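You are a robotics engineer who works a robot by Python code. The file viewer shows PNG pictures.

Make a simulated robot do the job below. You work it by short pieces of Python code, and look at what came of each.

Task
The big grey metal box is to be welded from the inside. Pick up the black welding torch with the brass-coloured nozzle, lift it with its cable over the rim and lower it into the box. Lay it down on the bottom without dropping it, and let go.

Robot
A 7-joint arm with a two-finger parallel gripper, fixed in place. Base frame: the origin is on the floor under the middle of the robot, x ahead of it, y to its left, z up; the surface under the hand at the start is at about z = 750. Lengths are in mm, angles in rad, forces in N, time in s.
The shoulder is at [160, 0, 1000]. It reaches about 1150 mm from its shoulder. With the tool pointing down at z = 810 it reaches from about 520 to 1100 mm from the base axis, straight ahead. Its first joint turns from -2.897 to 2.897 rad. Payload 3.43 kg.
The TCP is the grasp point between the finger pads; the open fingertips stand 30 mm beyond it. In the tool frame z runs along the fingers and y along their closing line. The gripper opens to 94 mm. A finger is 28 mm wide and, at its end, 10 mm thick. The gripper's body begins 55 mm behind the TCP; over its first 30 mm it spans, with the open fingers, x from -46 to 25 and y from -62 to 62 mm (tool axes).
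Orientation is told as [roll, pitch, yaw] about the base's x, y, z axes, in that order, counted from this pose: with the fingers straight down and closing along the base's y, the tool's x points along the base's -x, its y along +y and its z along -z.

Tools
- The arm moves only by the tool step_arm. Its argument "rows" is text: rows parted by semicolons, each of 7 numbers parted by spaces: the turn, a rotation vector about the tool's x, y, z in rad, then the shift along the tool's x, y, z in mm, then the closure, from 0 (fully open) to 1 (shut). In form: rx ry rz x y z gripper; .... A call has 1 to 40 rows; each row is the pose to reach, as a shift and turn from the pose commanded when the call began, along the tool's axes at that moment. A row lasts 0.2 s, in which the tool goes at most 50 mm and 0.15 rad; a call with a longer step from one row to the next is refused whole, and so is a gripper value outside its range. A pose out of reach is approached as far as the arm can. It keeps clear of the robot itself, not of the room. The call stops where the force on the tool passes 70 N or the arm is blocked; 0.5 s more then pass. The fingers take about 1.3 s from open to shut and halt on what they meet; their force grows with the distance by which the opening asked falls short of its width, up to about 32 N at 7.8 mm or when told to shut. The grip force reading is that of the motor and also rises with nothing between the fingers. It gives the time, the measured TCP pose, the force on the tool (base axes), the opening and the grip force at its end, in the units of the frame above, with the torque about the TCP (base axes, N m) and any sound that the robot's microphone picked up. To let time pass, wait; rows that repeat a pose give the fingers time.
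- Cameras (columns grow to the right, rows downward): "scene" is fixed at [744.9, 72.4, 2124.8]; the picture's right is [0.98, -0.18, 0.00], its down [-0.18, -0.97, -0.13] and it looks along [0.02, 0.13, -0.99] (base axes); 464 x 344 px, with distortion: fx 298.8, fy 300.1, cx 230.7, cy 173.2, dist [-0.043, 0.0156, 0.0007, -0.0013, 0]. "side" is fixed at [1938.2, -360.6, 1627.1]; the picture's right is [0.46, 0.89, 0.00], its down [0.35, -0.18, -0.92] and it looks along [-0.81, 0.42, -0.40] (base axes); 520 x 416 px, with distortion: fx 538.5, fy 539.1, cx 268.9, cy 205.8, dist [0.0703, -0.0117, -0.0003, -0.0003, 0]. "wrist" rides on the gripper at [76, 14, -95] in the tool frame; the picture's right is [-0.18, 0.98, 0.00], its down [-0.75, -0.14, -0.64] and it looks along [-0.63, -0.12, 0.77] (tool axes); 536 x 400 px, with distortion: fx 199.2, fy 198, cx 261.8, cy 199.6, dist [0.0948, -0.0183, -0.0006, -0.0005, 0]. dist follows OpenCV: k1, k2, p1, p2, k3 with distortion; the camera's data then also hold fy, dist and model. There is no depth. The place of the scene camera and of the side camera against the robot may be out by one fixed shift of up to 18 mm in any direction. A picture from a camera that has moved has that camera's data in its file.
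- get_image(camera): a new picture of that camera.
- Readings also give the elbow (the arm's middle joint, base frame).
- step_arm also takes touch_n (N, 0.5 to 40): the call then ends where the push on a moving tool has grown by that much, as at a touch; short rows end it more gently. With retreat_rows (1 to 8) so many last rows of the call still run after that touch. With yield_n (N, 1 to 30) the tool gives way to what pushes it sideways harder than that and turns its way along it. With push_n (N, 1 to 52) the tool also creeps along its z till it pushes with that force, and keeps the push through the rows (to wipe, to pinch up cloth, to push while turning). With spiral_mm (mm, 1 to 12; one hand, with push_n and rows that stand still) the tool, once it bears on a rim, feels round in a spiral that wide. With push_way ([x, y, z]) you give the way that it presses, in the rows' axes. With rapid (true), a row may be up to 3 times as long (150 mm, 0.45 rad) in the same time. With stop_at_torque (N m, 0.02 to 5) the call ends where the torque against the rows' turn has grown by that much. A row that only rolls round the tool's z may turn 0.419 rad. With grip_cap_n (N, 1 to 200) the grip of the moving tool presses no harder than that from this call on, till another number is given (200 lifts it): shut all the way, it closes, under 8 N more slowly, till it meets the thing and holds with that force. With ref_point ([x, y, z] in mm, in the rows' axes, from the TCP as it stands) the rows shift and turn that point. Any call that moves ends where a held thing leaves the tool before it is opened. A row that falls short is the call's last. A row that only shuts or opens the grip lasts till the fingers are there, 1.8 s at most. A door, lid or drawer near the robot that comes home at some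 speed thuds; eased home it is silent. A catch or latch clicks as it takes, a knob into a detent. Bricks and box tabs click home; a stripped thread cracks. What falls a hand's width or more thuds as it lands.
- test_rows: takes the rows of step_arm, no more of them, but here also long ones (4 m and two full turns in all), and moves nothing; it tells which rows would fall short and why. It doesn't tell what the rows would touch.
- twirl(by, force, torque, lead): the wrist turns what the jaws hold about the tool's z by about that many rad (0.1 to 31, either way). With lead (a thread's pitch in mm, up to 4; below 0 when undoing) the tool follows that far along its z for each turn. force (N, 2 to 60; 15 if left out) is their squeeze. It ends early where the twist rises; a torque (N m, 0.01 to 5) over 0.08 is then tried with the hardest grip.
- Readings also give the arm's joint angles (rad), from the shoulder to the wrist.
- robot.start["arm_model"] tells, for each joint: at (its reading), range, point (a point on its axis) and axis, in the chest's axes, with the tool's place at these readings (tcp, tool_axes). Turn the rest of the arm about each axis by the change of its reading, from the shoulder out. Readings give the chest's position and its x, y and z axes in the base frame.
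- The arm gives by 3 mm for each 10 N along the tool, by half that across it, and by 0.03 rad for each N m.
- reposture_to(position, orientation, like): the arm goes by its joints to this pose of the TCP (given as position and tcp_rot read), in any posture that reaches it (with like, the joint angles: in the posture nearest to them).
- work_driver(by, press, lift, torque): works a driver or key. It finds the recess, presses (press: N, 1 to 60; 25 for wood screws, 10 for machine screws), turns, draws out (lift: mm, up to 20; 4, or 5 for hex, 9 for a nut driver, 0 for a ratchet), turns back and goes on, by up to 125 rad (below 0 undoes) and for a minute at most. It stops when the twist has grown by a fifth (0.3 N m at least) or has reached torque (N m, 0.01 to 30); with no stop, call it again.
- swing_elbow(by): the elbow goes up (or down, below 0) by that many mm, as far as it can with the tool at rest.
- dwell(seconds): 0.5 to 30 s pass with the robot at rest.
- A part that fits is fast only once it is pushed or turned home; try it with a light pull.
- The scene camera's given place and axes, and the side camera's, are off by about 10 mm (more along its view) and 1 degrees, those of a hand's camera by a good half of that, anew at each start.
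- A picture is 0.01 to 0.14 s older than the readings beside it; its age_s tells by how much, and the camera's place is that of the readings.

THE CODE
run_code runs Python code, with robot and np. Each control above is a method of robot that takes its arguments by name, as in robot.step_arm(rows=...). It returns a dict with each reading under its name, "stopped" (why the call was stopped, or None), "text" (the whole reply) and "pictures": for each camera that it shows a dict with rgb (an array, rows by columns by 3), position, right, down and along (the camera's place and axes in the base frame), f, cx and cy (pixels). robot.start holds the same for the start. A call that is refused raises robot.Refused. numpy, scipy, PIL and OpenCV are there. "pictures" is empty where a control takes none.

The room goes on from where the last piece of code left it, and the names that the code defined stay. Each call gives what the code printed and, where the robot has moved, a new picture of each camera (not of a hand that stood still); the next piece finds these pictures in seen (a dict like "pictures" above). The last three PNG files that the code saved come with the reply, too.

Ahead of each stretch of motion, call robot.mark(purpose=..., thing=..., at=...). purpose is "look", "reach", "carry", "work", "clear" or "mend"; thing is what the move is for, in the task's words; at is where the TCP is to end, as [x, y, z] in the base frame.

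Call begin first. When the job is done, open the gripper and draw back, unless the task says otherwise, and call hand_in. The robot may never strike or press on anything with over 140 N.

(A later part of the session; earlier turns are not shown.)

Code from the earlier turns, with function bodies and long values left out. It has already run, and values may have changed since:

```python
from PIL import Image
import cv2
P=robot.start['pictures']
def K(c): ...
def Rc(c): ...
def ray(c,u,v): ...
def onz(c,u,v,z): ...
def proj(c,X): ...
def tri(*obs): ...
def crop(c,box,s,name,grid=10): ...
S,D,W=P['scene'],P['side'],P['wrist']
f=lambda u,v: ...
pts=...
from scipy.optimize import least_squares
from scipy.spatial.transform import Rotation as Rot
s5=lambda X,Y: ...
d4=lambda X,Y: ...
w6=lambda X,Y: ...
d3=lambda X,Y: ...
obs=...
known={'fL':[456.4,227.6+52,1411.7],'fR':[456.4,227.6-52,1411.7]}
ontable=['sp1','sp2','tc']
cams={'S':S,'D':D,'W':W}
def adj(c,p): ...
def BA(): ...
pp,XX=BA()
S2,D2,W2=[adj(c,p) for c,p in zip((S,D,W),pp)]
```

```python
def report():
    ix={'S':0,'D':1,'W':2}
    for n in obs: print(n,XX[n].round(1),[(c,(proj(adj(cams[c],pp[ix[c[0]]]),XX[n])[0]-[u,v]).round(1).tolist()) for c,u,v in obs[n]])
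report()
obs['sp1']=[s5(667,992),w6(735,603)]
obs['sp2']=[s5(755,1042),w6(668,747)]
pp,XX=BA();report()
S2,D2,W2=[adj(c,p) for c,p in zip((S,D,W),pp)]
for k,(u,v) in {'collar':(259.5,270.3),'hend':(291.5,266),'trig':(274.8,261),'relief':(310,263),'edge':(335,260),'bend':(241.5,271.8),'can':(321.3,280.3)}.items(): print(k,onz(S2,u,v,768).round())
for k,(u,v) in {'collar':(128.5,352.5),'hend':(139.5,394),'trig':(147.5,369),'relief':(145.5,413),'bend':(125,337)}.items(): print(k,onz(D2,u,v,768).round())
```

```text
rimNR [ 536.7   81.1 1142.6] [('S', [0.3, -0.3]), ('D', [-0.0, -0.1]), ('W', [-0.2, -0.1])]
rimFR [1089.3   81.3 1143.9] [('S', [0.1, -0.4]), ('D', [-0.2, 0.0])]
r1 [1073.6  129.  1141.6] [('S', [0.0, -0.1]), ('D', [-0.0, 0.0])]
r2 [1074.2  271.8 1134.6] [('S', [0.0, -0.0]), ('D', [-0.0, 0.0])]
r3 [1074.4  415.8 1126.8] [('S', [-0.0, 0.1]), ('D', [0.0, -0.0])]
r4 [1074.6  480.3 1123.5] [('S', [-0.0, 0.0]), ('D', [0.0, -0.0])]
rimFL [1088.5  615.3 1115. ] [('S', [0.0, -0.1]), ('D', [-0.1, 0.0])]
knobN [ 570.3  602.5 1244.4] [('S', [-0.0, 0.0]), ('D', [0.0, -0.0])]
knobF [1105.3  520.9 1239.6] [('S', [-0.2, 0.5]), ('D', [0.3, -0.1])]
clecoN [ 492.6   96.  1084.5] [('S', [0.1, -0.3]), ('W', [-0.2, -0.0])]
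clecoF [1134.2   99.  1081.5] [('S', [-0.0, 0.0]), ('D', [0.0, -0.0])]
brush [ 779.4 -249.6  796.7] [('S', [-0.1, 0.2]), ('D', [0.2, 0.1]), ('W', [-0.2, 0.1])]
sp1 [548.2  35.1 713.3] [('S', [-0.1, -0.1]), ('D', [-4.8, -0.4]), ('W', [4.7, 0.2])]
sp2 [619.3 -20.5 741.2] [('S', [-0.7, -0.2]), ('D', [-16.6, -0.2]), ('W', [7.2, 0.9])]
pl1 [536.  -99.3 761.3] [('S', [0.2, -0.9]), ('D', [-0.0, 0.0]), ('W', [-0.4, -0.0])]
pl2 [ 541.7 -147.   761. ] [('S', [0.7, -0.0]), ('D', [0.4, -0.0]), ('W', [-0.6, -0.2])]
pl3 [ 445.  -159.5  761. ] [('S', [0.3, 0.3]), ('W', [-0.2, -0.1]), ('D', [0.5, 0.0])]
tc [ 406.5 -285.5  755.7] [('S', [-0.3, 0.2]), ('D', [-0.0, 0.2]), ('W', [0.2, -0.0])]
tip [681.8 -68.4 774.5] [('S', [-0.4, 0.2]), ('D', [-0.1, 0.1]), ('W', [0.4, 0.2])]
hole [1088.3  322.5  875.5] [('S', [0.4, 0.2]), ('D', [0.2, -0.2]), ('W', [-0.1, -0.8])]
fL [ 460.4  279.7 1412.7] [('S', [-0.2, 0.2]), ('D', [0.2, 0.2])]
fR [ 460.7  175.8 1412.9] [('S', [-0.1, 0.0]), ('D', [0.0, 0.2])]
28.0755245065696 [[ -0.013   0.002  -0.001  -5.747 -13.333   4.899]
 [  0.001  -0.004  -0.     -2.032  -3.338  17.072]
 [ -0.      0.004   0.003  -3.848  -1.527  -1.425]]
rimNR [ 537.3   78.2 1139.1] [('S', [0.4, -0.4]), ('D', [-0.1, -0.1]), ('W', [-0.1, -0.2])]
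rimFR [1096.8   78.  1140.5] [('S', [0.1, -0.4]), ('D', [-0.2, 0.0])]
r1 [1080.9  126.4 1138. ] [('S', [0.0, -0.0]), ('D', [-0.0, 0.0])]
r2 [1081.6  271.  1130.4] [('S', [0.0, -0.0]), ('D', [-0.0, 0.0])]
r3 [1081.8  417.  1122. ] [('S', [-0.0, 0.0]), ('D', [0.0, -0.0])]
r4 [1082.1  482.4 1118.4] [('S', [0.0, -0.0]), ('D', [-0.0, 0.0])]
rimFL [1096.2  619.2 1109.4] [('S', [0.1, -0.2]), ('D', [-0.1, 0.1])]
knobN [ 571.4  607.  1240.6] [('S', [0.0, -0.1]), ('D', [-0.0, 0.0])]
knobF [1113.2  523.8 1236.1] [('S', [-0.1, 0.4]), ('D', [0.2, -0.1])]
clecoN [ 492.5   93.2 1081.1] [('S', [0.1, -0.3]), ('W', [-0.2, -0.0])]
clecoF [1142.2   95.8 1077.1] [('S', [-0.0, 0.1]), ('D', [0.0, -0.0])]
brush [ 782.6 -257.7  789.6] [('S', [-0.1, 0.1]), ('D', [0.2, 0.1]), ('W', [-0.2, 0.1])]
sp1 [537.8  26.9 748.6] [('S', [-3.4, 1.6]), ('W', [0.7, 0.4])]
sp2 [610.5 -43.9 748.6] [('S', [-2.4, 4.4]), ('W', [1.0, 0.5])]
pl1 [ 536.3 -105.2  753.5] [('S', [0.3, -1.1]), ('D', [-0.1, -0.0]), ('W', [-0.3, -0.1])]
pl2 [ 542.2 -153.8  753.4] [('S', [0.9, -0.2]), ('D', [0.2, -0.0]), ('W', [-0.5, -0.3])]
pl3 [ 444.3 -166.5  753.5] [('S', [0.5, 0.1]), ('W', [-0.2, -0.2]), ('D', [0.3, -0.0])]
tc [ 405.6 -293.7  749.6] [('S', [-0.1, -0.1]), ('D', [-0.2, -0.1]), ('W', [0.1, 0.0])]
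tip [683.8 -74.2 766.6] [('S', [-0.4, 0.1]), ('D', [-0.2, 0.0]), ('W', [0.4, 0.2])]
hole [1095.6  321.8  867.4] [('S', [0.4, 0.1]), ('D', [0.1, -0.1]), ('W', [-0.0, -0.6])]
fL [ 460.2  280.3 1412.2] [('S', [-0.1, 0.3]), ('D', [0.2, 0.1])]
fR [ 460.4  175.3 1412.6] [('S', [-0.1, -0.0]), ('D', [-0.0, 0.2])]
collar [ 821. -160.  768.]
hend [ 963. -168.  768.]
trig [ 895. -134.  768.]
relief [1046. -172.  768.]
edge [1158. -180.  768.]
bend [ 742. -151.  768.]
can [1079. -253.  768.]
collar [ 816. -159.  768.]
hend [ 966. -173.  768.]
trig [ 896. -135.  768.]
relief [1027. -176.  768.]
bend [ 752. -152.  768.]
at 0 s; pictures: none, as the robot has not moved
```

```python
obs.pop('sp1');obs.pop('sp2');ontable=['tc','pl1','pl2','pl3']
pp,XX=BA();S2,D2,W2=[adj(c,p) for c,p in zip((S,D,W),pp)]
print({k:v.round().tolist() for k,v in XX.items()})
for k,(u,v) in {'collar':(259.5,270.3),'hend':(291.5,266),'trig':(274.8,261),'relief':(310,263),'edge':(335,260)}.items(): print(k,onz(S2,u,v,768).round())
AM=robot.start['arm_model'];CH=np.array(robot.start['chest position'])
q0=np.array(AM['at']);AP=np.array(AM['point'])+CH;AX=np.array(AM['axis']);AX/=np.linalg.norm(AX,axis=1)[:,None]
TCP0=np.array(AM['tcp'])+CH;RT0=np.array(AM['tool_axes']).T
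def fk(q):
    R=np.eye(3);t=np.zeros(3);ps=[];ax=[]
    for i in range(7):
        ps.append(R@AP[i]+t);ax.append(R@AX[i])
        Ri=Rot.from_rotvec(AX[i]*(q[i]-q0[i])).as_matrix()
        t=t+R@(AP[i]-Ri@AP[i]);R=R@Ri
    return R@TCP0+t,R@RT0,np.array(ps),np.array(ax)
RD=np.diag([-1.,1,-1])
def Rof(rpy): return Rot.from_euler('xyz',rpy).as_matrix()@RD
def ik(q,p,R):
    q=np.array(q,float)
    for _ in range(60):
        t,Rt,ps,ax=fk(q);e=np.r_[(p-t)/500,Rot.from_matrix(R@Rt.T).as_rotvec()]
        if np.linalg.norm(e)<1e-4:break
        J=np.r_[np.cross(ax,t-ps).T/500,ax.T];dq=J.T@np.linalg.solve(J@J.T+1e-4*np.eye(6),e);q+=dq*min(1,.1/np.abs(dq).max())
    return q
# box edge points
def seg(a,b,n=60): return np.linspace(a,b,n)
BX=np.vstack([seg([537,78,1140],[1097,78,1140]),seg([537,68,1135],[1097,68,1135]),seg([537,106,1140],[1097,106,1140]),seg([537,78,1140],[537,619,1110]),seg([578,78,1140],[578,619,1112]),seg([1062,78,1140],[1062,619,1110]),seg([537,490,1115],[1097,490,1115]),seg([537,78,750],[537,78,1140]),seg([490,93,1081],[537,93,1081],8),seg([571,607,1110],[571,607,1245],8)])
def dseg(Pn,a,b):
    t=np.clip((Pn-a)@(b-a)/((b-a)@(b-a)),0,1);return np.linalg.norm(Pn-a-t[:,None]*(b-a),axis=1).min()
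def clear(q):
    t,R,ps,ax=fk(q)
    fa0=ps[4]+ax[4]*((ps[3]-ps[4])@ax[4])
    return dict(upper=round(dseg(BX,ps[1],ps[3])),elbow=round(dseg(BX,ps[3]-ax[3]*60,ps[3]+ax[3]*60)),e5=round(dseg(BX,ps[3],ps[4])),fore=round(dseg(BX,ps[4],ps[5])),hand=round(dseg(BX,ps[5],t)))
def follow(q,a,b,ra,rb,n=15):
    for s in np.linspace(0,1,n)[1:]: q=ik(q,np.array(a)*(1-s)+np.array(b)*s,Rof(np.array(ra)*(1-s)+np.array(rb)*s))
    return q
st=robot.start['position']
q=follow(q0,st,[900,-170,1250],[0,0,0],[0,0,0]);qg=follow(q,[900,-170,1250],[935,-168,782],[0,0,0],[0,0,-.06]);print(qg.round(2),clear(qg),fk(qg)[2][3].round())
for x in (740,780,820,860,900):
  for y in (240,300,360):
    q1=follow(q,[900,-170,1250],[x,y,1300],[0,0,0],[0,0,-.6]);q2=follow(q1,[x,y,1300],[x,y,785],[0,0,-.6],[0,0,-.6]);print(x,y,q2.round(2),clear(q2),fk(q2)[2][3].round())
```

```text
8.340136175263668 [[ -0.013  -0.     -0.002  -6.843 -13.212   2.233]
 [  0.     -0.004  -0.001  -1.98   -0.245   9.239]
 [ -0.002   0.005   0.006  -4.017  -2.274  -0.991]]
{'rimNR': [537.0, 77.0, 1137.0], 'rimFR': [1100.0, 77.0, 1139.0], 'r1': [1084.0, 125.0, 1136.0], 'r2': [1085.0, 271.0, 1128.0], 'r3': [1085.0, 417.0, 1120.0], 'r4': [1085.0, 483.0, 1116.0], 'rimFL': [1100.0, 620.0, 1107.0], 'knobN': [572.0, 608.0, 1239.0], 'knobF': [1117.0, 525.0, 1234.0], 'clecoN': [492.0, 92.0, 1078.0], 'clecoF': [1146.0, 94.0, 1075.0], 'brush': [784.0, -261.0, 786.0], 'pl1': [536.0, -108.0, 750.0], 'pl2': [542.0, -156.0, 750.0], 'pl3': [444.0, -169.0, 750.0], 'tc': [405.0, -297.0, 747.0], 'tip': [684.0, -76.0, 763.0], 'hole': [1099.0, 322.0, 864.0], 'fL': [460.0, 280.0, 1412.0], 'fR': [460.0, 175.0, 1412.0]}
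collar [ 822. -161.  768.]
hend [ 965. -171.  768.]
trig [ 897. -135.  768.]
relief [1048. -174.  768.]
edge [1161. -183.  768.]
[ 0.02  0.99 -0.33  1.33  0.36  0.88 -0.39] {'upper': 106, 'elbow': 94, 'e5': 135, 'fore': 143, 'hand': 279} [ 599.  -24. 1238.]
740 240 [-0.6   0.74 -0.28  1.87  0.35  0.57  0.7 ] {'upper': 187, 'elbow': 217, 'e5': 110, 'fore': 59, 'hand': 201} [ 469.  199. 1339.]
740 300 [-0.68  0.78 -0.28  1.8   0.34  0.61  0.8 ] {'upper': 187, 'elbow': 210, 'e5': 105, 'fore': 54, 'hand': 213} [ 461.  230. 1328.]
740 360 [-0.76  0.81 -0.29  1.71  0.34  0.67  0.89] {'upper': 185, 'elbow': 199, 'e5': 99, 'fore': 47, 'hand': 180} [ 452.  260. 1313.]
780 240 [-0.59  0.79 -0.31  1.76  0.37  0.64  0.67] {'upper': 168, 'elbow': 191, 'e5': 101, 'fore': 77, 'hand': 201} [ 486.  204. 1320.]
780 300 [-0.67  0.83 -0.31  1.69  0.36  0.68  0.77] {'upper': 167, 'elbow': 186, 'e5': 94, 'fore': 70, 'hand': 227} [ 477.  234. 1308.]
780 360 [-0.74  0.87 -0.32  1.6   0.36  0.73  0.85] {'upper': 163, 'elbow': 176, 'e5': 86, 'fore': 62, 'hand': 180} [ 469.  264. 1292.]
820 240 [-0.58  0.85 -0.33  1.65  0.39  0.71  0.65] {'upper': 146, 'elbow': 163, 'e5': 97, 'fore': 91, 'hand': 201} [ 503.  208. 1299.]
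820 300 [-0.65  0.88 -0.34  1.58  0.38  0.75  0.74] {'upper': 143, 'elbow': 157, 'e5': 89, 'fore': 83, 'hand': 227} [ 495.  237. 1286.]
820 360 [-0.71  0.92 -0.34  1.48  0.38  0.8   0.83] {'upper': 137, 'elbow': 147, 'e5': 78, 'fore': 73, 'hand': 180} [ 488.  266. 1269.]
860 240 [-0.56  0.91 -0.36  1.52  0.4   0.78  0.64] {'upper': 121, 'elbow': 134, 'e5': 96, 'fore': 100, 'hand': 201} [ 521.  210. 1275.]
860 300 [-0.63  0.94 -0.36  1.45  0.4   0.82  0.73] {'upper': 117, 'elbow': 124, 'e5': 86, 'fore': 90, 'hand': 227} [ 514.  238. 1261.]
860 360 [-0.69  0.98 -0.36  1.35  0.4   0.88  0.82] {'upper': 108, 'elbow': 113, 'e5': 73, 'fore': 79, 'hand': 180} [ 507.  266. 1243.]
900 240 [-0.54  0.97 -0.38  1.39  0.41  0.86  0.64] {'upper': 94, 'elbow': 101, 'e5': 89, 'fore': 109, 'hand': 201} [ 541.  209. 1249.]
900 300 [-0.22  1.99 -0.4  -0.94  0.41  2.03  1.18] {'upper': 9, 'elbow': 51, 'e5': 54, 'fore': 156, 'hand': 212} [591.  79. 760.]
900 360 [-0.68  1.06 -0.44  1.21  0.47  0.97  0.78] {'upper': 75, 'elbow': 71, 'e5': 56, 'fore': 85, 'hand': 180} [ 524.  273. 1209.]
at 0 s; pictures: none, as the robot has not moved
```

```python
from scipy.interpolate import BSpline
def bez(ctrl,n=400):
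    c=np.array(ctrl,float);k=min(3,len(c)-1);m=len(c)
    t=np.r_[np.zeros(k),np.linspace(0,1,m-k+1),np.ones(k)]
    return BSpline(t,c,k)(np.linspace(0,1,n))
def timed(ctrl,vmax=44,acc=12):
    # ctrl rows: x y z roll pitch yaw grip
    C=bez(ctrl);ds=np.maximum(np.linalg.norm(np.diff(C[:,:3],axis=0),axis=1),np.linalg.norm(np.diff(C[:,3:6],axis=0),axis=1)*340)
    s=np.r_[0,np.cumsum(ds)];L=s[-1];n=1
    while True:
        i=np.arange(n);v=np.minimum(vmax,acc*np.minimum(i+1,n-i))
        if v.sum()>=L:break
        n+=1
    ss=np.cumsum(v)/v.sum()*L
    return np.array([np.interp(ss,s,C[:,j]) for j in range(7)]).T
def rows_of(path,cur):
    p0=np.array(cur[:3],float);R0=Rof(cur[3:6]);out=[]
    for w in path:
        rv=Rot.from_matrix(R0.T@Rof(w[3:6])).as_rotvec();d=R0.T@(np.array(w[:3])-p0)
        out.append(' '.join(['%.4f'%a for a in rv]+['%.2f'%a for a in d]+['%.3f'%min(1,max(0,w[6]))]))
    return '; '.join(out)
cur=np.r_[robot.start['position'],robot.start['tcp_rot'],0]
yaw=-0.07
path=timed([cur,[700,0,1380,0,0,yaw/2,0],[925,-168,1230,0,0,yaw,0],[928,-168,900,0,0,yaw,0]])
print(len(path));q=q0
for w in path:
    q=ik(q,w[:3],Rof(w[3:6]));print(w[:3].round(),clear(q),q.round(2))
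print(robot.test_rows(rows=rows_of(path,cur))['text'])
```

```text
24
[ 465.  220. 1440.] {'upper': 348, 'elbow': 543, 'e5': 534, 'fore': 507, 'hand': 315} [-0.6  -0.17  0.02  1.51  0.    1.81  0.62]
[ 481.  205. 1435.] {'upper': 348, 'elbow': 543, 'e5': 529, 'fore': 499, 'hand': 307} [-0.58 -0.17 -0.01  1.51 -0.    1.8   0.57]
[ 506.  182. 1428.] {'upper': 347, 'elbow': 540, 'e5': 520, 'fore': 487, 'hand': 295} [-0.56 -0.15 -0.06  1.51 -0.01  1.78  0.5 ]
[ 537.  154. 1418.] {'upper': 346, 'elbow': 535, 'e5': 509, 'fore': 473, 'hand': 282} [-0.52 -0.13 -0.12  1.51 -0.01  1.75  0.42]
[ 567.  127. 1407.] {'upper': 343, 'elbow': 528, 'e5': 496, 'fore': 460, 'hand': 267} [-0.49 -0.09 -0.17  1.51 -0.02  1.73  0.34]
[ 597.  100. 1394.] {'upper': 340, 'elbow': 516, 'e5': 482, 'fore': 447, 'hand': 254} [-0.46 -0.06 -0.22  1.5  -0.01  1.7   0.26]
[ 627.   74. 1380.] {'upper': 336, 'elbow': 499, 'e5': 466, 'fore': 435, 'hand': 240} [-0.42 -0.01 -0.26  1.48 -0.    1.67  0.18]
[ 657.   49. 1364.] {'upper': 330, 'elbow': 479, 'e5': 450, 'fore': 422, 'hand': 226} [-0.38  0.04 -0.3   1.47  0.01  1.64  0.11]
[ 686.   24. 1347.] {'upper': 323, 'elbow': 456, 'e5': 432, 'fore': 410, 'hand': 214} [-0.34  0.09 -0.33  1.44  0.03  1.61  0.05]
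[ 715.   -0. 1328.] {'upper': 315, 'elbow': 431, 'e5': 414, 'fore': 397, 'hand': 204} [-0.3   0.15 -0.36  1.42  0.05  1.58 -0.01]
[ 743.  -24. 1306.] {'upper': 305, 'elbow': 404, 'e5': 395, 'fore': 384, 'hand': 194} [-0.26  0.21 -0.38  1.4   0.08  1.55 -0.07]
[ 771.  -46. 1283.] {'upper': 294, 'elbow': 377, 'e5': 375, 'fore': 369, 'hand': 187} [-0.22  0.27 -0.39  1.37  0.1   1.52 -0.12]
[ 796.  -67. 1257.] {'upper': 282, 'elbow': 351, 'e5': 355, 'fore': 353, 'hand': 182} [-0.18  0.34 -0.4   1.35  0.13  1.48 -0.16]
[ 821.  -86. 1229.] {'upper': 270, 'elbow': 324, 'e5': 335, 'fore': 336, 'hand': 180} [-0.14  0.4  -0.4   1.32  0.15  1.45 -0.2 ]
[ 843. -104. 1198.] {'upper': 257, 'elbow': 299, 'e5': 315, 'fore': 318, 'hand': 183} [-0.11  0.46 -0.4   1.3   0.18  1.41 -0.23]
[ 864. -120. 1164.] {'upper': 245, 'elbow': 275, 'e5': 295, 'fore': 299, 'hand': 190} [-0.08  0.52 -0.4   1.29  0.2   1.37 -0.25]
[ 882. -134. 1128.] {'upper': 228, 'elbow': 253, 'e5': 276, 'fore': 280, 'hand': 202} [-0.06  0.57 -0.39  1.28  0.22  1.33 -0.27]
[ 897. -145. 1091.] {'upper': 212, 'elbow': 232, 'e5': 258, 'fore': 261, 'hand': 213} [-0.03  0.63 -0.39  1.28  0.23  1.28 -0.29]
[ 909. -154. 1051.] {'upper': 196, 'elbow': 213, 'e5': 242, 'fore': 242, 'hand': 222} [-0.02  0.68 -0.38  1.28  0.25  1.23 -0.3 ]
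[ 918. -161. 1010.] {'upper': 182, 'elbow': 196, 'e5': 226, 'fore': 224, 'hand': 229} [-0.    0.73 -0.37  1.29  0.26  1.18 -0.31]
[ 924. -165.  969.] {'upper': 168, 'elbow': 179, 'e5': 211, 'fore': 207, 'hand': 233} [ 0.01  0.77 -0.36  1.3   0.28  1.12 -0.32]
[ 927. -167.  935.] {'upper': 157, 'elbow': 166, 'e5': 198, 'fore': 194, 'hand': 235} [ 0.01  0.81 -0.35  1.31  0.29  1.07 -0.33]
[ 928. -168.  912.] {'upper': 150, 'elbow': 157, 'e5': 189, 'fore': 186, 'hand': 237} [ 0.02  0.83 -0.35  1.32  0.3   1.04 -0.34]
[ 928. -168.  900.] {'upper': 146, 'elbow': 153, 'e5': 184, 'fore': 182, 'hand': 238} [ 0.02  0.84 -0.34  1.33  0.3   1.02 -0.34]
every row is in reach
at 0 s; pictures: scene, wrist, side
```

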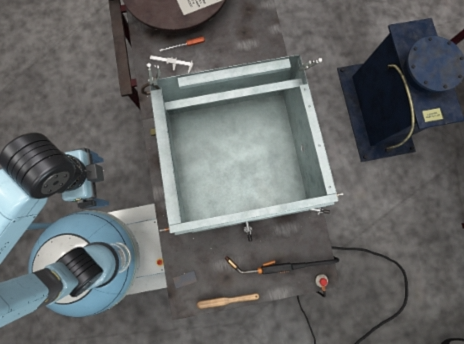

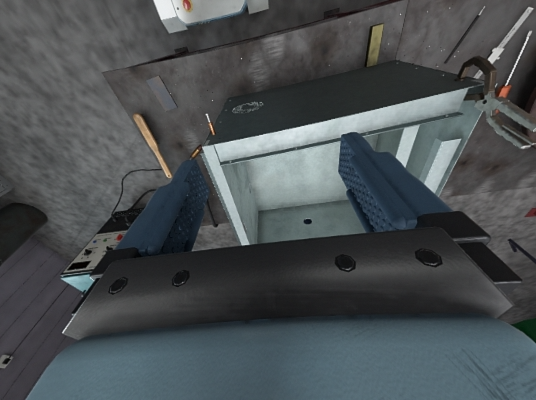

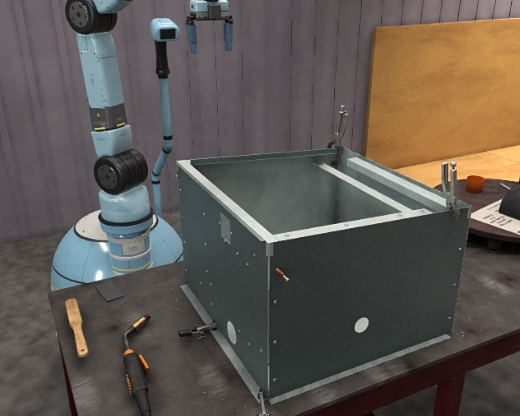

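```python
def go(path,**kw):
    global cur,last
    last=robot.step_arm(rows=rows_of(path,cur),**kw)
    print(last['text'])
    cur=np.array(path[-1],float) if last['stopped'] is None else np.r_[last['position'],last['tcp_rot'],path[-1][6]]
    print('stopped:',last['stopped'],clear(np.array(last['joint angles'])))
    return last
path=timed([cur,[700,0,1380,0,0,yaw/2,0],[925,-168,1230,0,0,yaw,0.1],[928,-168,870,0,0,yaw,0.15]])
robot.mark(purpose='reach',thing='black welding torch',at=[928,-168,870])
r=go(path)
W3=r['pictures']['wrist'];crop(W3,(120,0,420,280),5,'a.png')
```

```text
t: 6.2
position: [926.7, -167.3, 870.5]
tcp_rot: [0.004, 0.004, -0.068]
wrist_force: [-0.2, -0.2, -0.3]
ft_torque: [-0.04, 0.03, 0.03]
grip_width: 79.2
grasp_force: 0.2
joint angles: [0.03, 0.862, -0.318, 1.353, 0.295, 0.976, -0.342]
elbow: [564.4, -27.3, 1291.3]
joints allow a turn about the tool's z of: [3.84, -3.491]
chest position: [160.6, 0.5, 998.8]
chest axes: [[1.0, 0.0, -0.0008], [0.0, 1.0, 0.0], [0.0008, 0.0, 1.0]]
stopped: None {'upper': 142, 'elbow': 147, 'e5': 177, 'fore': 176, 'hand': 243}
Traceback (most recent call last):
  File "code8", line 12, in <module>
    W3=r['pictures']['wrist'];crop(W3,(120,0,420,280),5,'a.png')
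       ~~~~~~~~~~~~~^^^^^^^^^
KeyError: 'wrist'
at 6 s; pictures: scene, wrist, side
```

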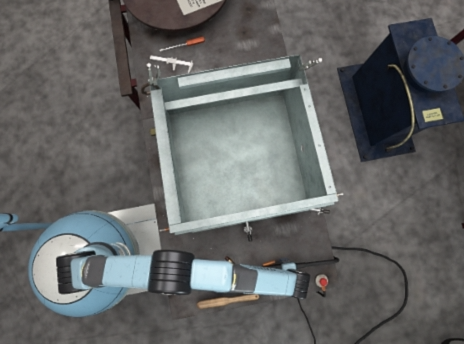

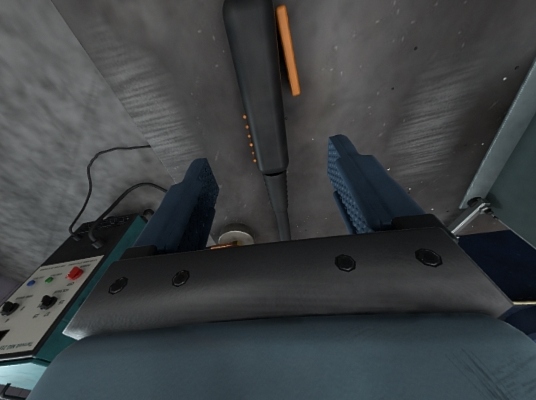

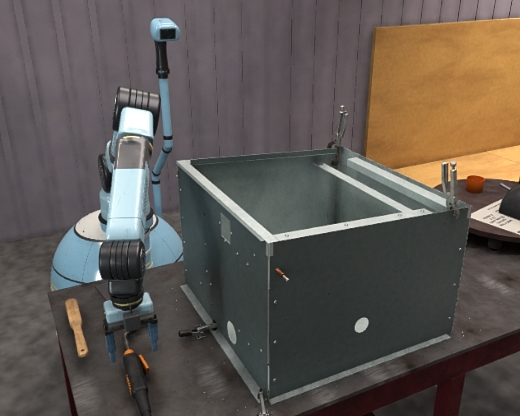

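```python
W3=seen['wrist'];D3=seen['side'];S3=seen['scene'];print({a:b for a,b in W3.items() if a!='rgb'})
crop(W3,(170,0,370,250),6,'a.png');crop(D3,(70,230,230,416),7,'b.png')
```

```text
{'position': array([ 850.2, -148.2,  966.2]), 'right': array([0.2508, 0.9681, 0.0035]), 'down': array([ 0.7448, -0.1952,  0.638 ]), 'along': array([ 0.6183, -0.1574, -0.77  ]), 'f': 199.2, 'cx': 261.8, 'cy': 199.6, 'fy': 198.0, 'dist': array([ 0.0948, -0.0183, -0.0006, -0.0005,  0.    ]), 'model': 'radial', 'age_s': 0.024}
at 6 s; pictures: a.png, b.png
```

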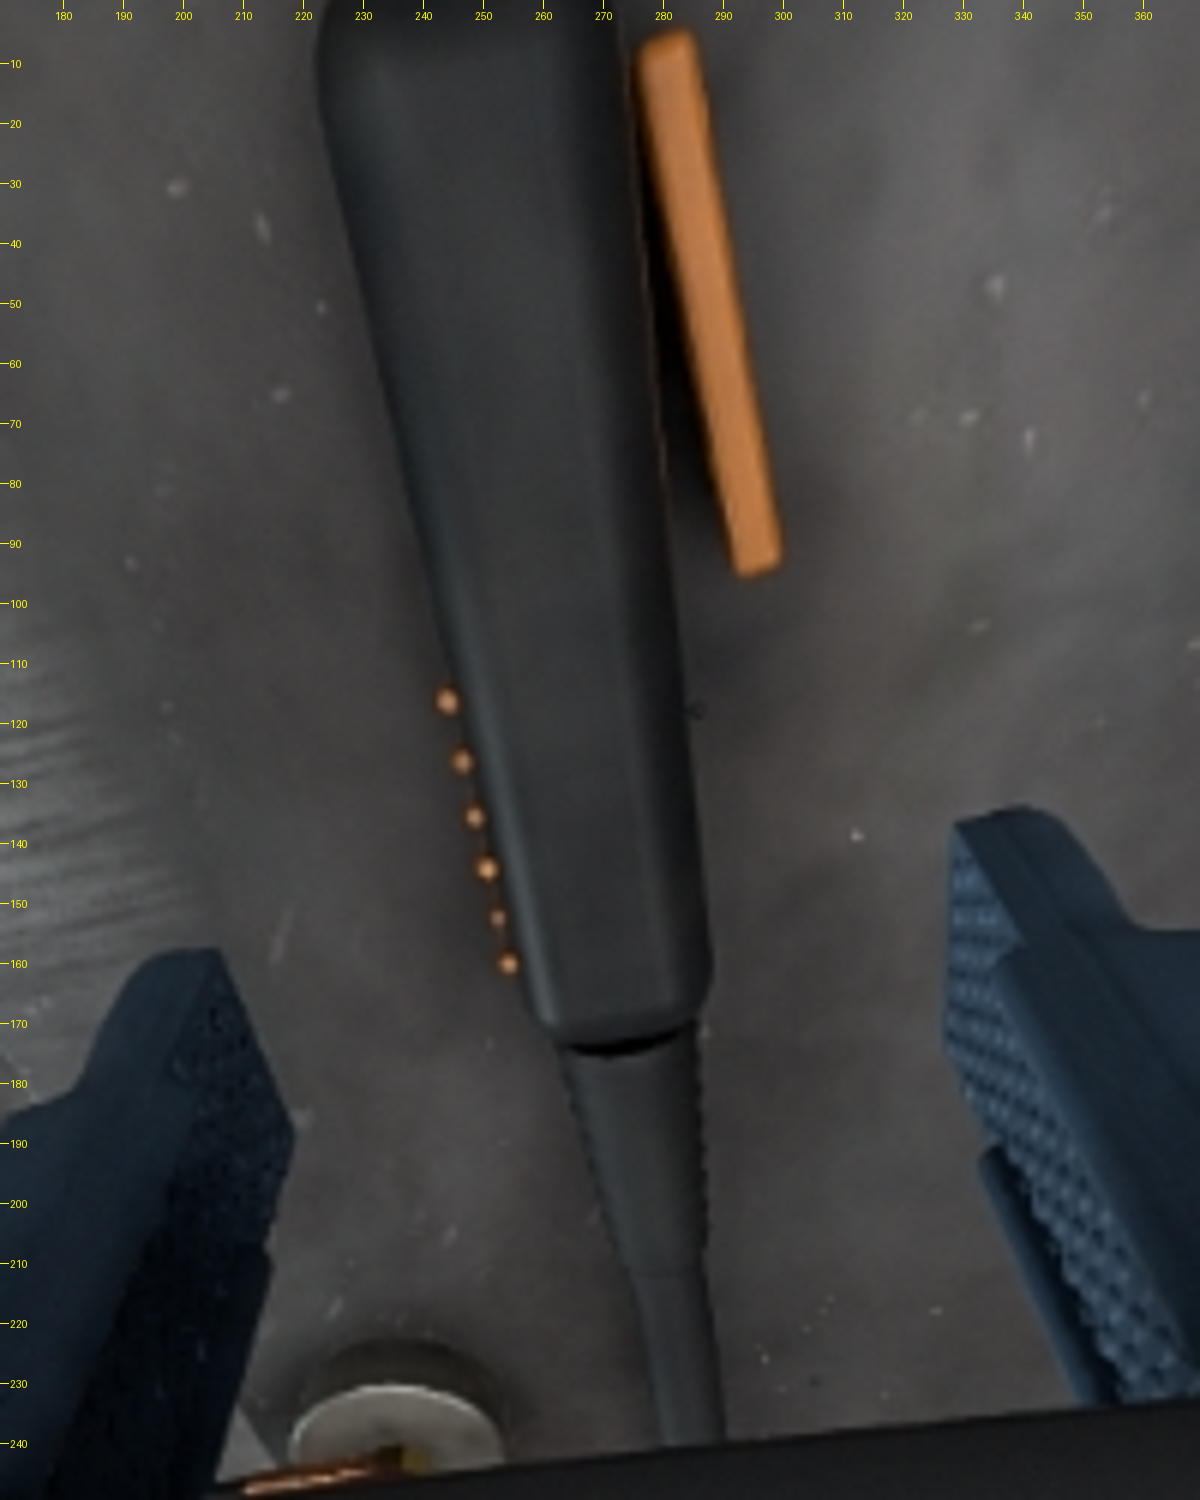

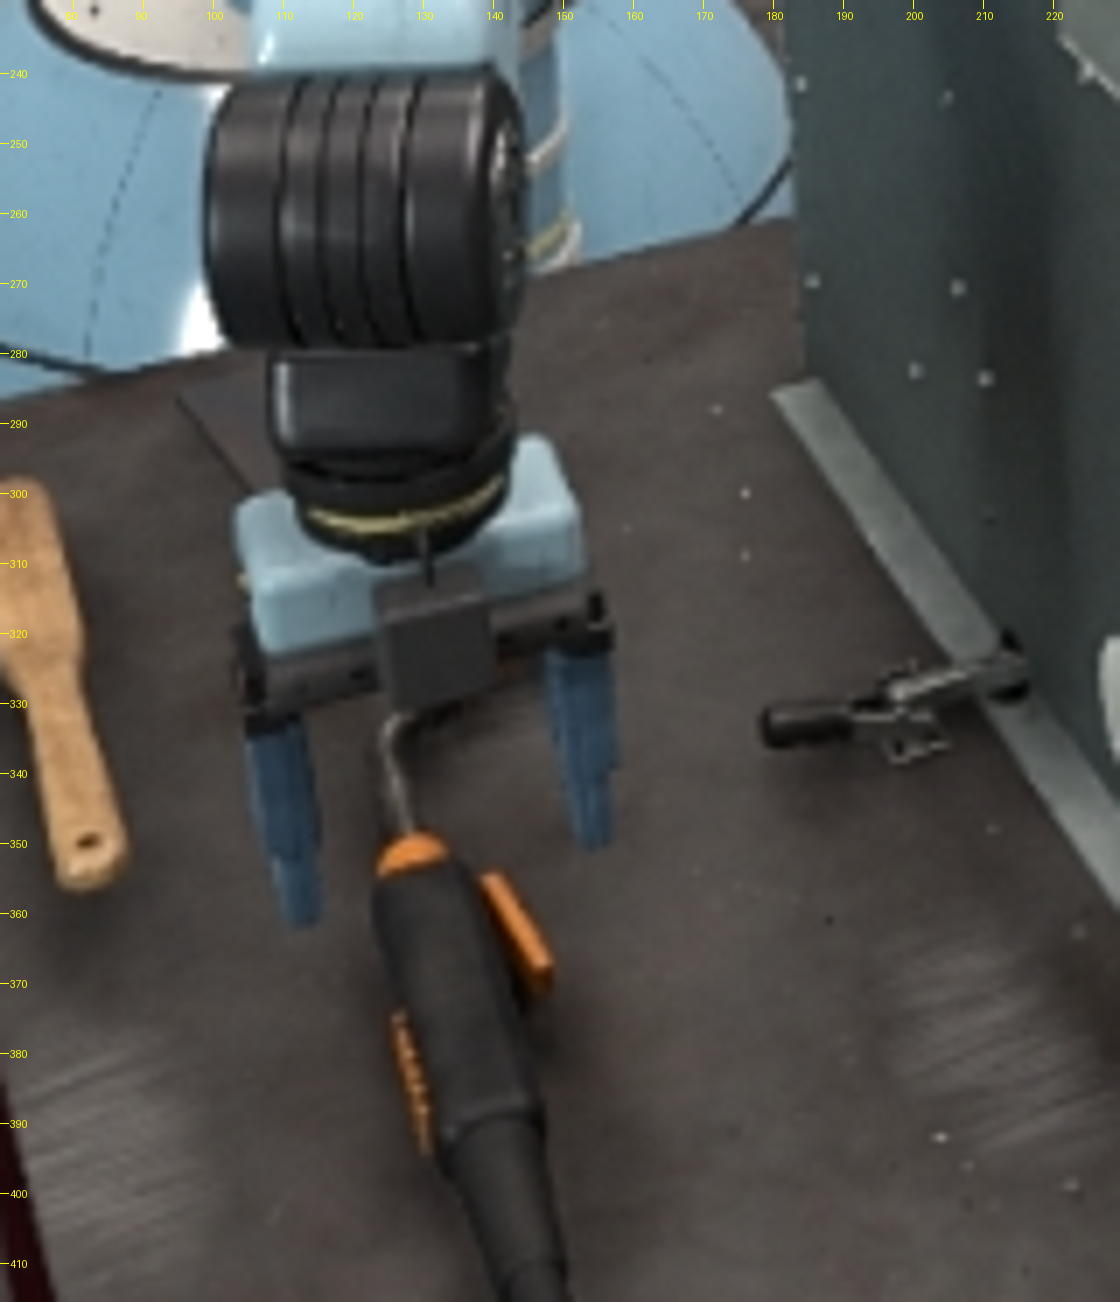

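```python
g=lambda X,Y:(X/6+169.5,Y/6-.5)
for name,c in (('raw',W3),('adj',adj(W3,pp[2]))):
    print(name)
    for k,(X,Y) in {'L1':(325,130),'R1':(628,100),'L2':(440,610),'R2':(675,580),'L3':(525,990),'R3':(712,960),'trig':(760,575),'trig0':(665,35),'end':(620,1045),'relief':(670,1272),'cable':(692,1435)}.items(): print(' ',k,onz(c,*g(X,Y),768).round(1))
    print(tri((c,*g(760,572)),(D2,147.2,367.5)),tri((c,*g(447,701)),(D2,126.3,375)),tri((c,*g(509,964)),(D2,130.2,393.5)))
    p=np.array(last['position']);R=Rof(last['tcp_rot'])
    for y in (-39.6,39.6):
        print([ (proj(c,p+R@[x,y,30])[0]).round(1) for x in (14,-14)])
print(g(220,950),g(295,1135),g(955,823),g(943,1050))
print(proj(D2,[p+R@[0,y,30] for y in(-44.6,44.6)]), (303/7+69.5,922/7+229.5),(594/7+69.5,845/7+229.5))
```

```text
raw
  L1 [ 841.4 -173.3  768. ]
  R1 [ 847.8 -137.8  768. ]
  L2 [ 893.  -176.2  768. ]
  R2 [ 897.9 -141.3  768. ]
  L3 [ 958.1 -181.   768. ]
  R3 [ 960.8 -146.1  768. ]
  trig [ 900.5 -129.1  768. ]
  trig0 [ 843.9 -132.6  768. ]
  end [ 974.4 -166.4  768. ]
  relief [1036.5 -168.6  768. ]
  cable [1094.3 -174.1  768. ]
(array([ 898.9, -133.8,  770.3]), [4.5, 4.5]) (array([ 903.7, -183.1,  771. ]), [4.5, 4.5]) (array([ 954.8, -188.1,  761.2]), [4.5, 4.5])
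[array([203.8, 165.2]), array([216.9, 195.3])]
[array([317.3, 145.8]), array([317.4, 180.2])]
adj
  L1 [ 837.4 -177.8  768. ]
  R1 [ 843.8 -142.4  768. ]
  L2 [ 888.9 -180.6  768. ]
  R2 [ 893.7 -145.9  768. ]
  L3 [ 953.7 -185.3  768. ]
  R3 [ 956.3 -150.6  768. ]
  trig [ 896.3 -133.8  768. ]
  trig0 [ 839.9 -137.3  768. ]
  end [ 969.8 -170.8  768. ]
  relief [1031.4 -172.8  768. ]
  cable [1088.7 -178.3  768. ]
(array([ 895.7, -135.6,  767.5]), [2.0, 2.0]) (array([ 900.6, -185.3,  769.2]), [1.9, 1.9]) (array([ 951.9, -190.2,  759.3]), [1.9, 1.9])
[array([211.1, 168.8]), array([223.2, 198.3])]
[array([324.3, 150.2]), array([323.5, 184. ])]
(206.16666666666666, 157.83333333333334) (218.66666666666666, 188.66666666666666) (328.66666666666663, 136.66666666666666) (326.66666666666663, 174.5)
[[114.45882916 359.26948849]
 [155.2532591  348.19020961]] (112.78571428571428, 361.2142857142857) (154.35714285714286, 350.2142857142857)
at 6 s; pictures: none, as the robot has not moved
```

```python
robot.mark(purpose='reach',thing='black welding torch',at=[932,-168,784])
path=timed([cur,[932,-168,830,0,0,yaw,.15],[932,-168,784,0,0,yaw,.15]],vmax=24,acc=7)
r=go(path)
```

```text
t: 8.0
position: [931.2, -168.3, 783.9]
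tcp_rot: [0.004, 0.006, -0.068]
wrist_force: [0.3, -0.7, 0.7]
ft_torque: [0.01, 0.0, -0.03]
grip_width: 79.2
grasp_force: 0.1
joint angles: [0.049, 0.972, -0.284, 1.347, 0.312, 0.869, -0.351]
elbow: [596.8, -32.7, 1243.2]
joints allow a turn about the tool's z of: [3.84, -3.491]
chest position: [160.6, 0.5, 998.8]
chest axes: [[1.0, 0.0, -0.0008], [0.0, 1.0, 0.0], [0.0008, 0.0, 1.0]]
stopped: None {'upper': 117, 'elbow': 108, 'e5': 147, 'fore': 152, 'hand': 275}
at 8 s; pictures: scene, wrist, side
```

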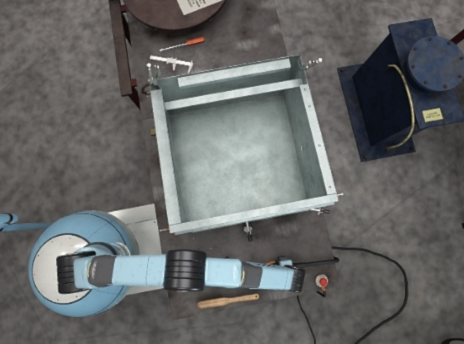

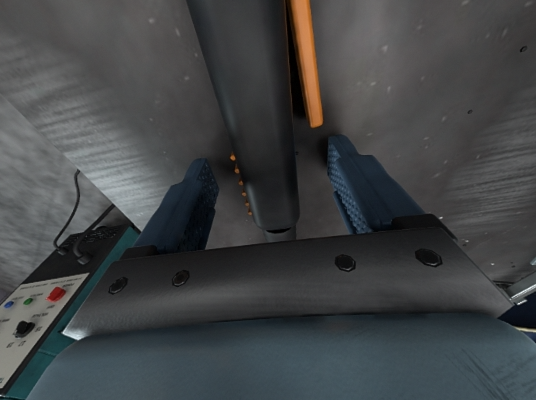

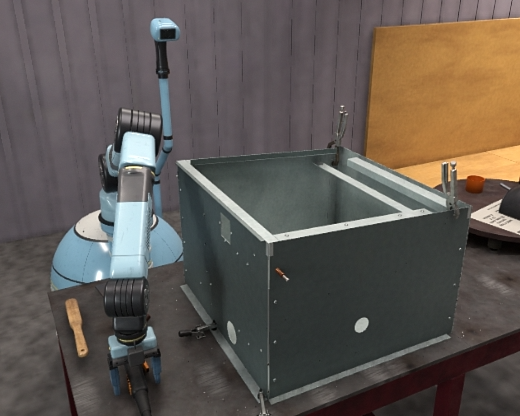

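```python
W4=seen['wrist'];crop(W4,(170,0,370,250),6,'a.png')
def blob_end(c):
    im=c['rgb'].astype(int);m=(im[...,0]-im[...,2]>70)&(im[...,0]>140);m[:,:285]=0;m[150:]=0;m[:,340:]=0
    ys,xs=np.nonzero(m);k=ys>=ys.max()-1;return xs[k].mean(),ys.max()
a=blob_end(W3);b=blob_end(W4);print(a,b,tri((W3,*a),(W4,*b)))
for u,v in ((328.7,136.7),(326.7,174.5),(206.2,157.8),(218.7,188.7)): print(onz(W4,u,v,754).round(1))
```

```text
(np.float64(295.1), np.int64(94)) (np.float64(314.3), np.int64(126)) (array([ 898.3, -130.7,  772.6]), [0.4, 0.4])
[ 915.3 -119.8  754. ]
[ 944.1 -122.2  754. ]
[ 909.2 -201.8  754. ]
[ 936.1 -203.9  754. ]
at 8 s; pictures: a.png
```

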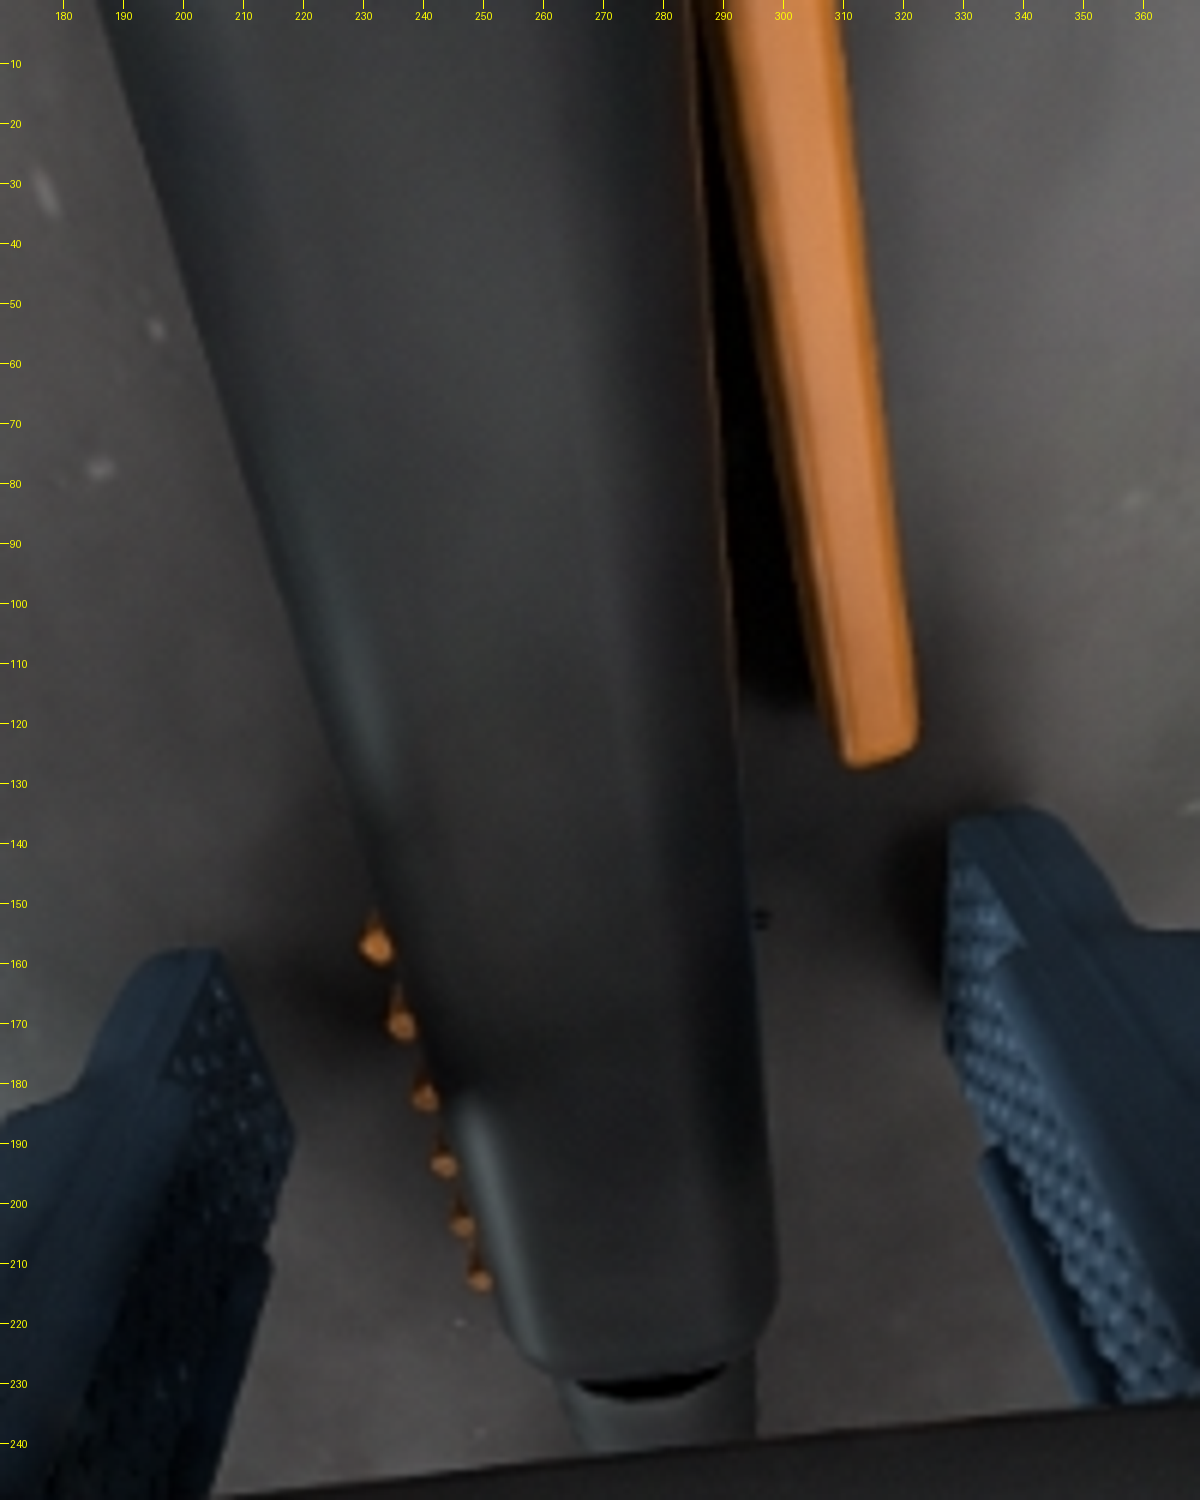

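```python
w=cur.copy();w[6]=1
r=go([w])
if 25<r['grip_width']<48:
    robot.mark(purpose='carry',thing='black welding torch',at=[930,-166,880])
    r=go(timed([cur,[932,-168,830,0,0,yaw,1],[930,-166,880,0,0,yaw,1]],vmax=20,acc=5))
```

```text
t: 9.2
position: [930.7, -168.2, 784.9]
tcp_rot: [0.003, -0.001, -0.07]
wrist_force: [1.4, -0.2, 0.1]
mean force: [1.31, 0.03, 0.48]
ft_torque: [-0.05, -0.41, -0.04]
grip_width: 36.2
grasp_force: 31.8
joint angles: [0.049, 0.969, -0.284, 1.353, 0.312, 0.862, -0.353]
elbow: [593.1, -31.1, 1244.8]
joints allow a turn about the tool's z of: [3.84, -3.491]
chest position: [160.6, 0.5, 998.8]
chest axes: [[1.0, 0.0, -0.0008], [0.0, 1.0, 0.0], [0.0008, 0.0, 1.0]]
stopped: None {'upper': 117, 'elbow': 109, 'e5': 148, 'fore': 153, 'hand': 275}
t: 11.1
position: [928.2, -166.2, 877.2]
tcp_rot: [0.002, 0.011, -0.07]
wrist_force: [4.1, 0.1, -10.2]
ft_torque: [-0.01, 0.3, 0.0]
grip_width: 36.1
grasp_force: 32.0
joint angles: [0.023, 0.866, -0.328, 1.333, 0.295, 1.0, -0.335]
elbow: [563.1, -23.5, 1292.4]
joints allow a turn about the tool's z of: [3.84, -3.316]
chest position: [160.9, -0.6, 997.1]
chest axes: [[1.0, 0.0, -0.0014], [0.0, 1.0, 0.0001], [0.0014, -0.0001, 1.0]]
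stopped: None {'upper': 140, 'elbow': 145, 'e5': 176, 'fore': 175, 'hand': 240}
at 11 s; pictures: scene, wrist, side
```

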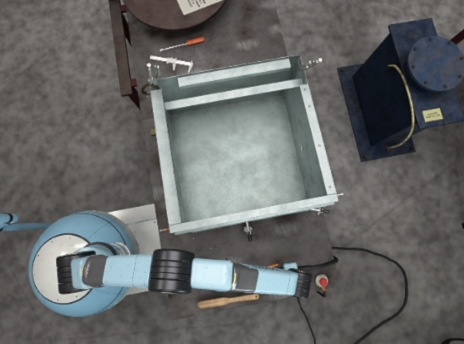

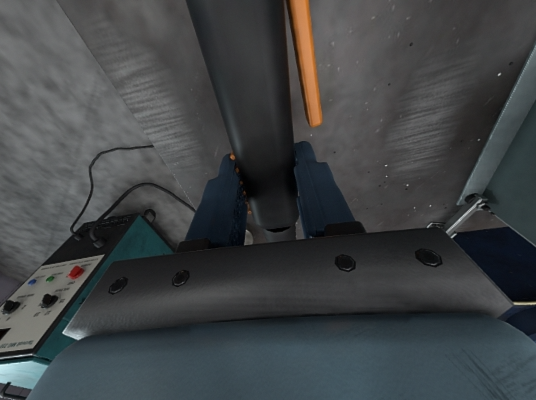

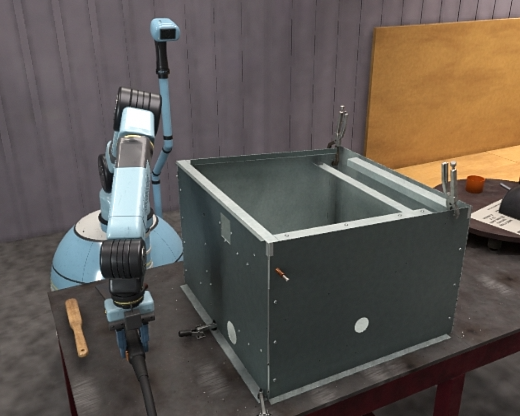

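```python
robot.mark(purpose='carry',thing='black welding torch',at=[895,-20,1300])
path=timed([cur,[928,-164,1100,0,0,yaw,1],[920,-150,1290,0,0,-.09,1],[895,-20,1300,0,0,-.2,1]],vmax=32,acc=6)
TIP=np.array([252.8,74.5,20.])
for w in path: print(w[:3].round(),(w[:3]+Rof(w[3:6])@TIP).round())
print(robot.test_rows(rows=rows_of(path,cur))['text'])
r=go(path)
```

```text
[ 930. -166.  886.] [683. -74. 866.]
[ 930. -166.  897.] [683. -74. 877.]
[ 930. -166.  915.] [683. -74. 895.]
[ 929. -165.  938.] [682. -73. 918.]
[ 929. -164.  967.] [682. -72. 947.]
[ 928. -163.  998.] [681. -70. 978.]
[ 927. -161. 1029.] [ 681.  -68. 1009.]
[ 926. -159. 1060.] [ 680.  -65. 1040.]
[ 925. -155. 1091.] [ 679.  -61. 1071.]
[ 924. -151. 1122.] [ 678.  -55. 1102.]
[ 922. -145. 1152.] [ 677.  -48. 1132.]
[ 920. -137. 1182.] [ 676.  -39. 1162.]
[ 918. -127. 1211.] [ 674.  -26. 1191.]
[ 914. -113. 1239.] [ 672.   -9. 1219.]
[ 910.  -95. 1263.] [ 670.   13. 1243.]
[ 906.  -74. 1282.] [ 667.   39. 1262.]
[ 902.  -53. 1293.] [ 665.   63. 1273.]
[ 898.  -37. 1298.] [ 664.   83. 1278.]
[ 896.  -26. 1299.] [ 663.   96. 1279.]
[ 895.  -20. 1300.] [ 662.  103. 1280.]
every row is in reach
t: 15.7
position: [894.0, -19.8, 1301.2]
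tcp_rot: [0.0, 0.011, -0.197]
wrist_force: [1.6, -0.3, -12.6]
ft_torque: [0.1, 0.62, -0.1]
grip_width: 36.1
grasp_force: 31.4
joint angles: [-0.145, 0.588, -0.377, 0.841, 0.209, 1.751, 0.061]
elbow: [471.8, 29.6, 1391.8]
joints allow a turn about the tool's z of: [3.142, -3.316]
chest position: [160.8, -0.5, 997.1]
chest axes: [[1.0, 0.0, -0.0014], [0.0, 1.0, 0.0], [0.0014, 0.0, 1.0]]
stopped: None {'upper': 218, 'elbow': 248, 'e5': 267, 'fore': 324, 'hand': 191}
at 16 s; pictures: scene, wrist, side
```

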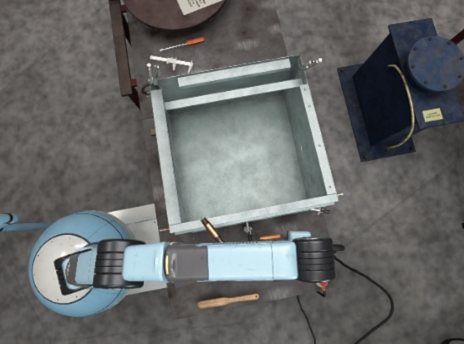

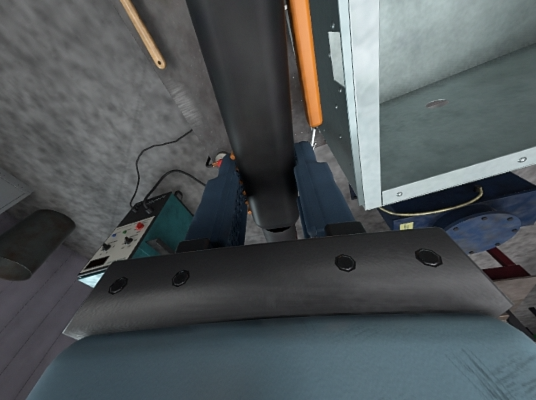

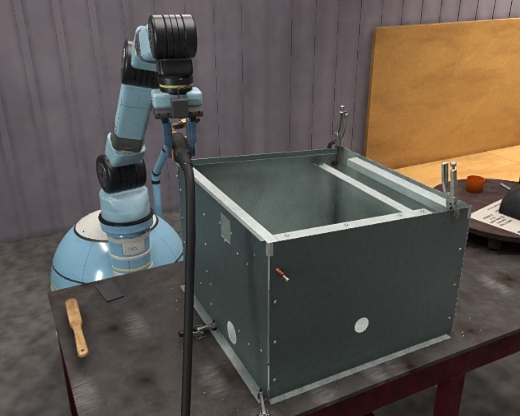

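```python
S5,D5,W5=seen['scene'],seen['side'],seen['wrist']
crop(S5,(180,170,430,344),6,'a.png');crop(D5,(130,60,320,416),4,'b.png',20)
for u,v in [(180,140),(186,160),(190,190),(189,260),(187,340),(185,412)]:
    o,d=ray(D2,u,v);print((u,v),[ (o+d*(x-o[0])/d[0]).round().tolist() for x in (1000,1050,1100,1150)])
Wc=adj(W5,pp[2])
print(tri((Wc,400,194),(S2,*s5(1350,735)[1:]),(D2,*d4(547,942)[1:])),tri((Wc,522,160),(S2,*s5(1298,528)[1:]),(D2,*d4(785,899)[1:])))
print(onz(S2,203.5,219.5,1283))
```

```text
(180, 140) [[1000.0, -56.0, 1337.0], [1050.0, -72.0, 1352.0], [1100.0, -88.0, 1368.0], [1150.0, -105.0, 1383.0]]
(186, 160) [[1000.0, -47.0, 1297.0], [1050.0, -64.0, 1314.0], [1100.0, -80.0, 1332.0], [1150.0, -97.0, 1349.0]]
(190, 190) [[1000.0, -43.0, 1235.0], [1050.0, -60.0, 1256.0], [1100.0, -77.0, 1277.0], [1150.0, -94.0, 1298.0]]
(189, 260) [[1000.0, -54.0, 1084.0], [1050.0, -70.0, 1113.0], [1100.0, -87.0, 1142.0], [1150.0, -103.0, 1171.0]]
(187, 340) [[1000.0, -70.0, 891.0], [1050.0, -85.0, 931.0], [1100.0, -101.0, 970.0], [1150.0, -116.0, 1010.0]]
(185, 412) [[1000.0, -86.0, 699.0], [1050.0, -100.0, 749.0], [1100.0, -115.0, 798.0], [1150.0, -130.0, 848.0]]
(array([1083.1,  126.9, 1136.5]), [3.1, 1.9, 1.5]) (array([1083.9,  271.8, 1129.2]), [2.5, 1.5, 1.4])
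[ 665.23290797   96.04809855 1283.        ]
at 16 s; pictures: a.png, b.png
```

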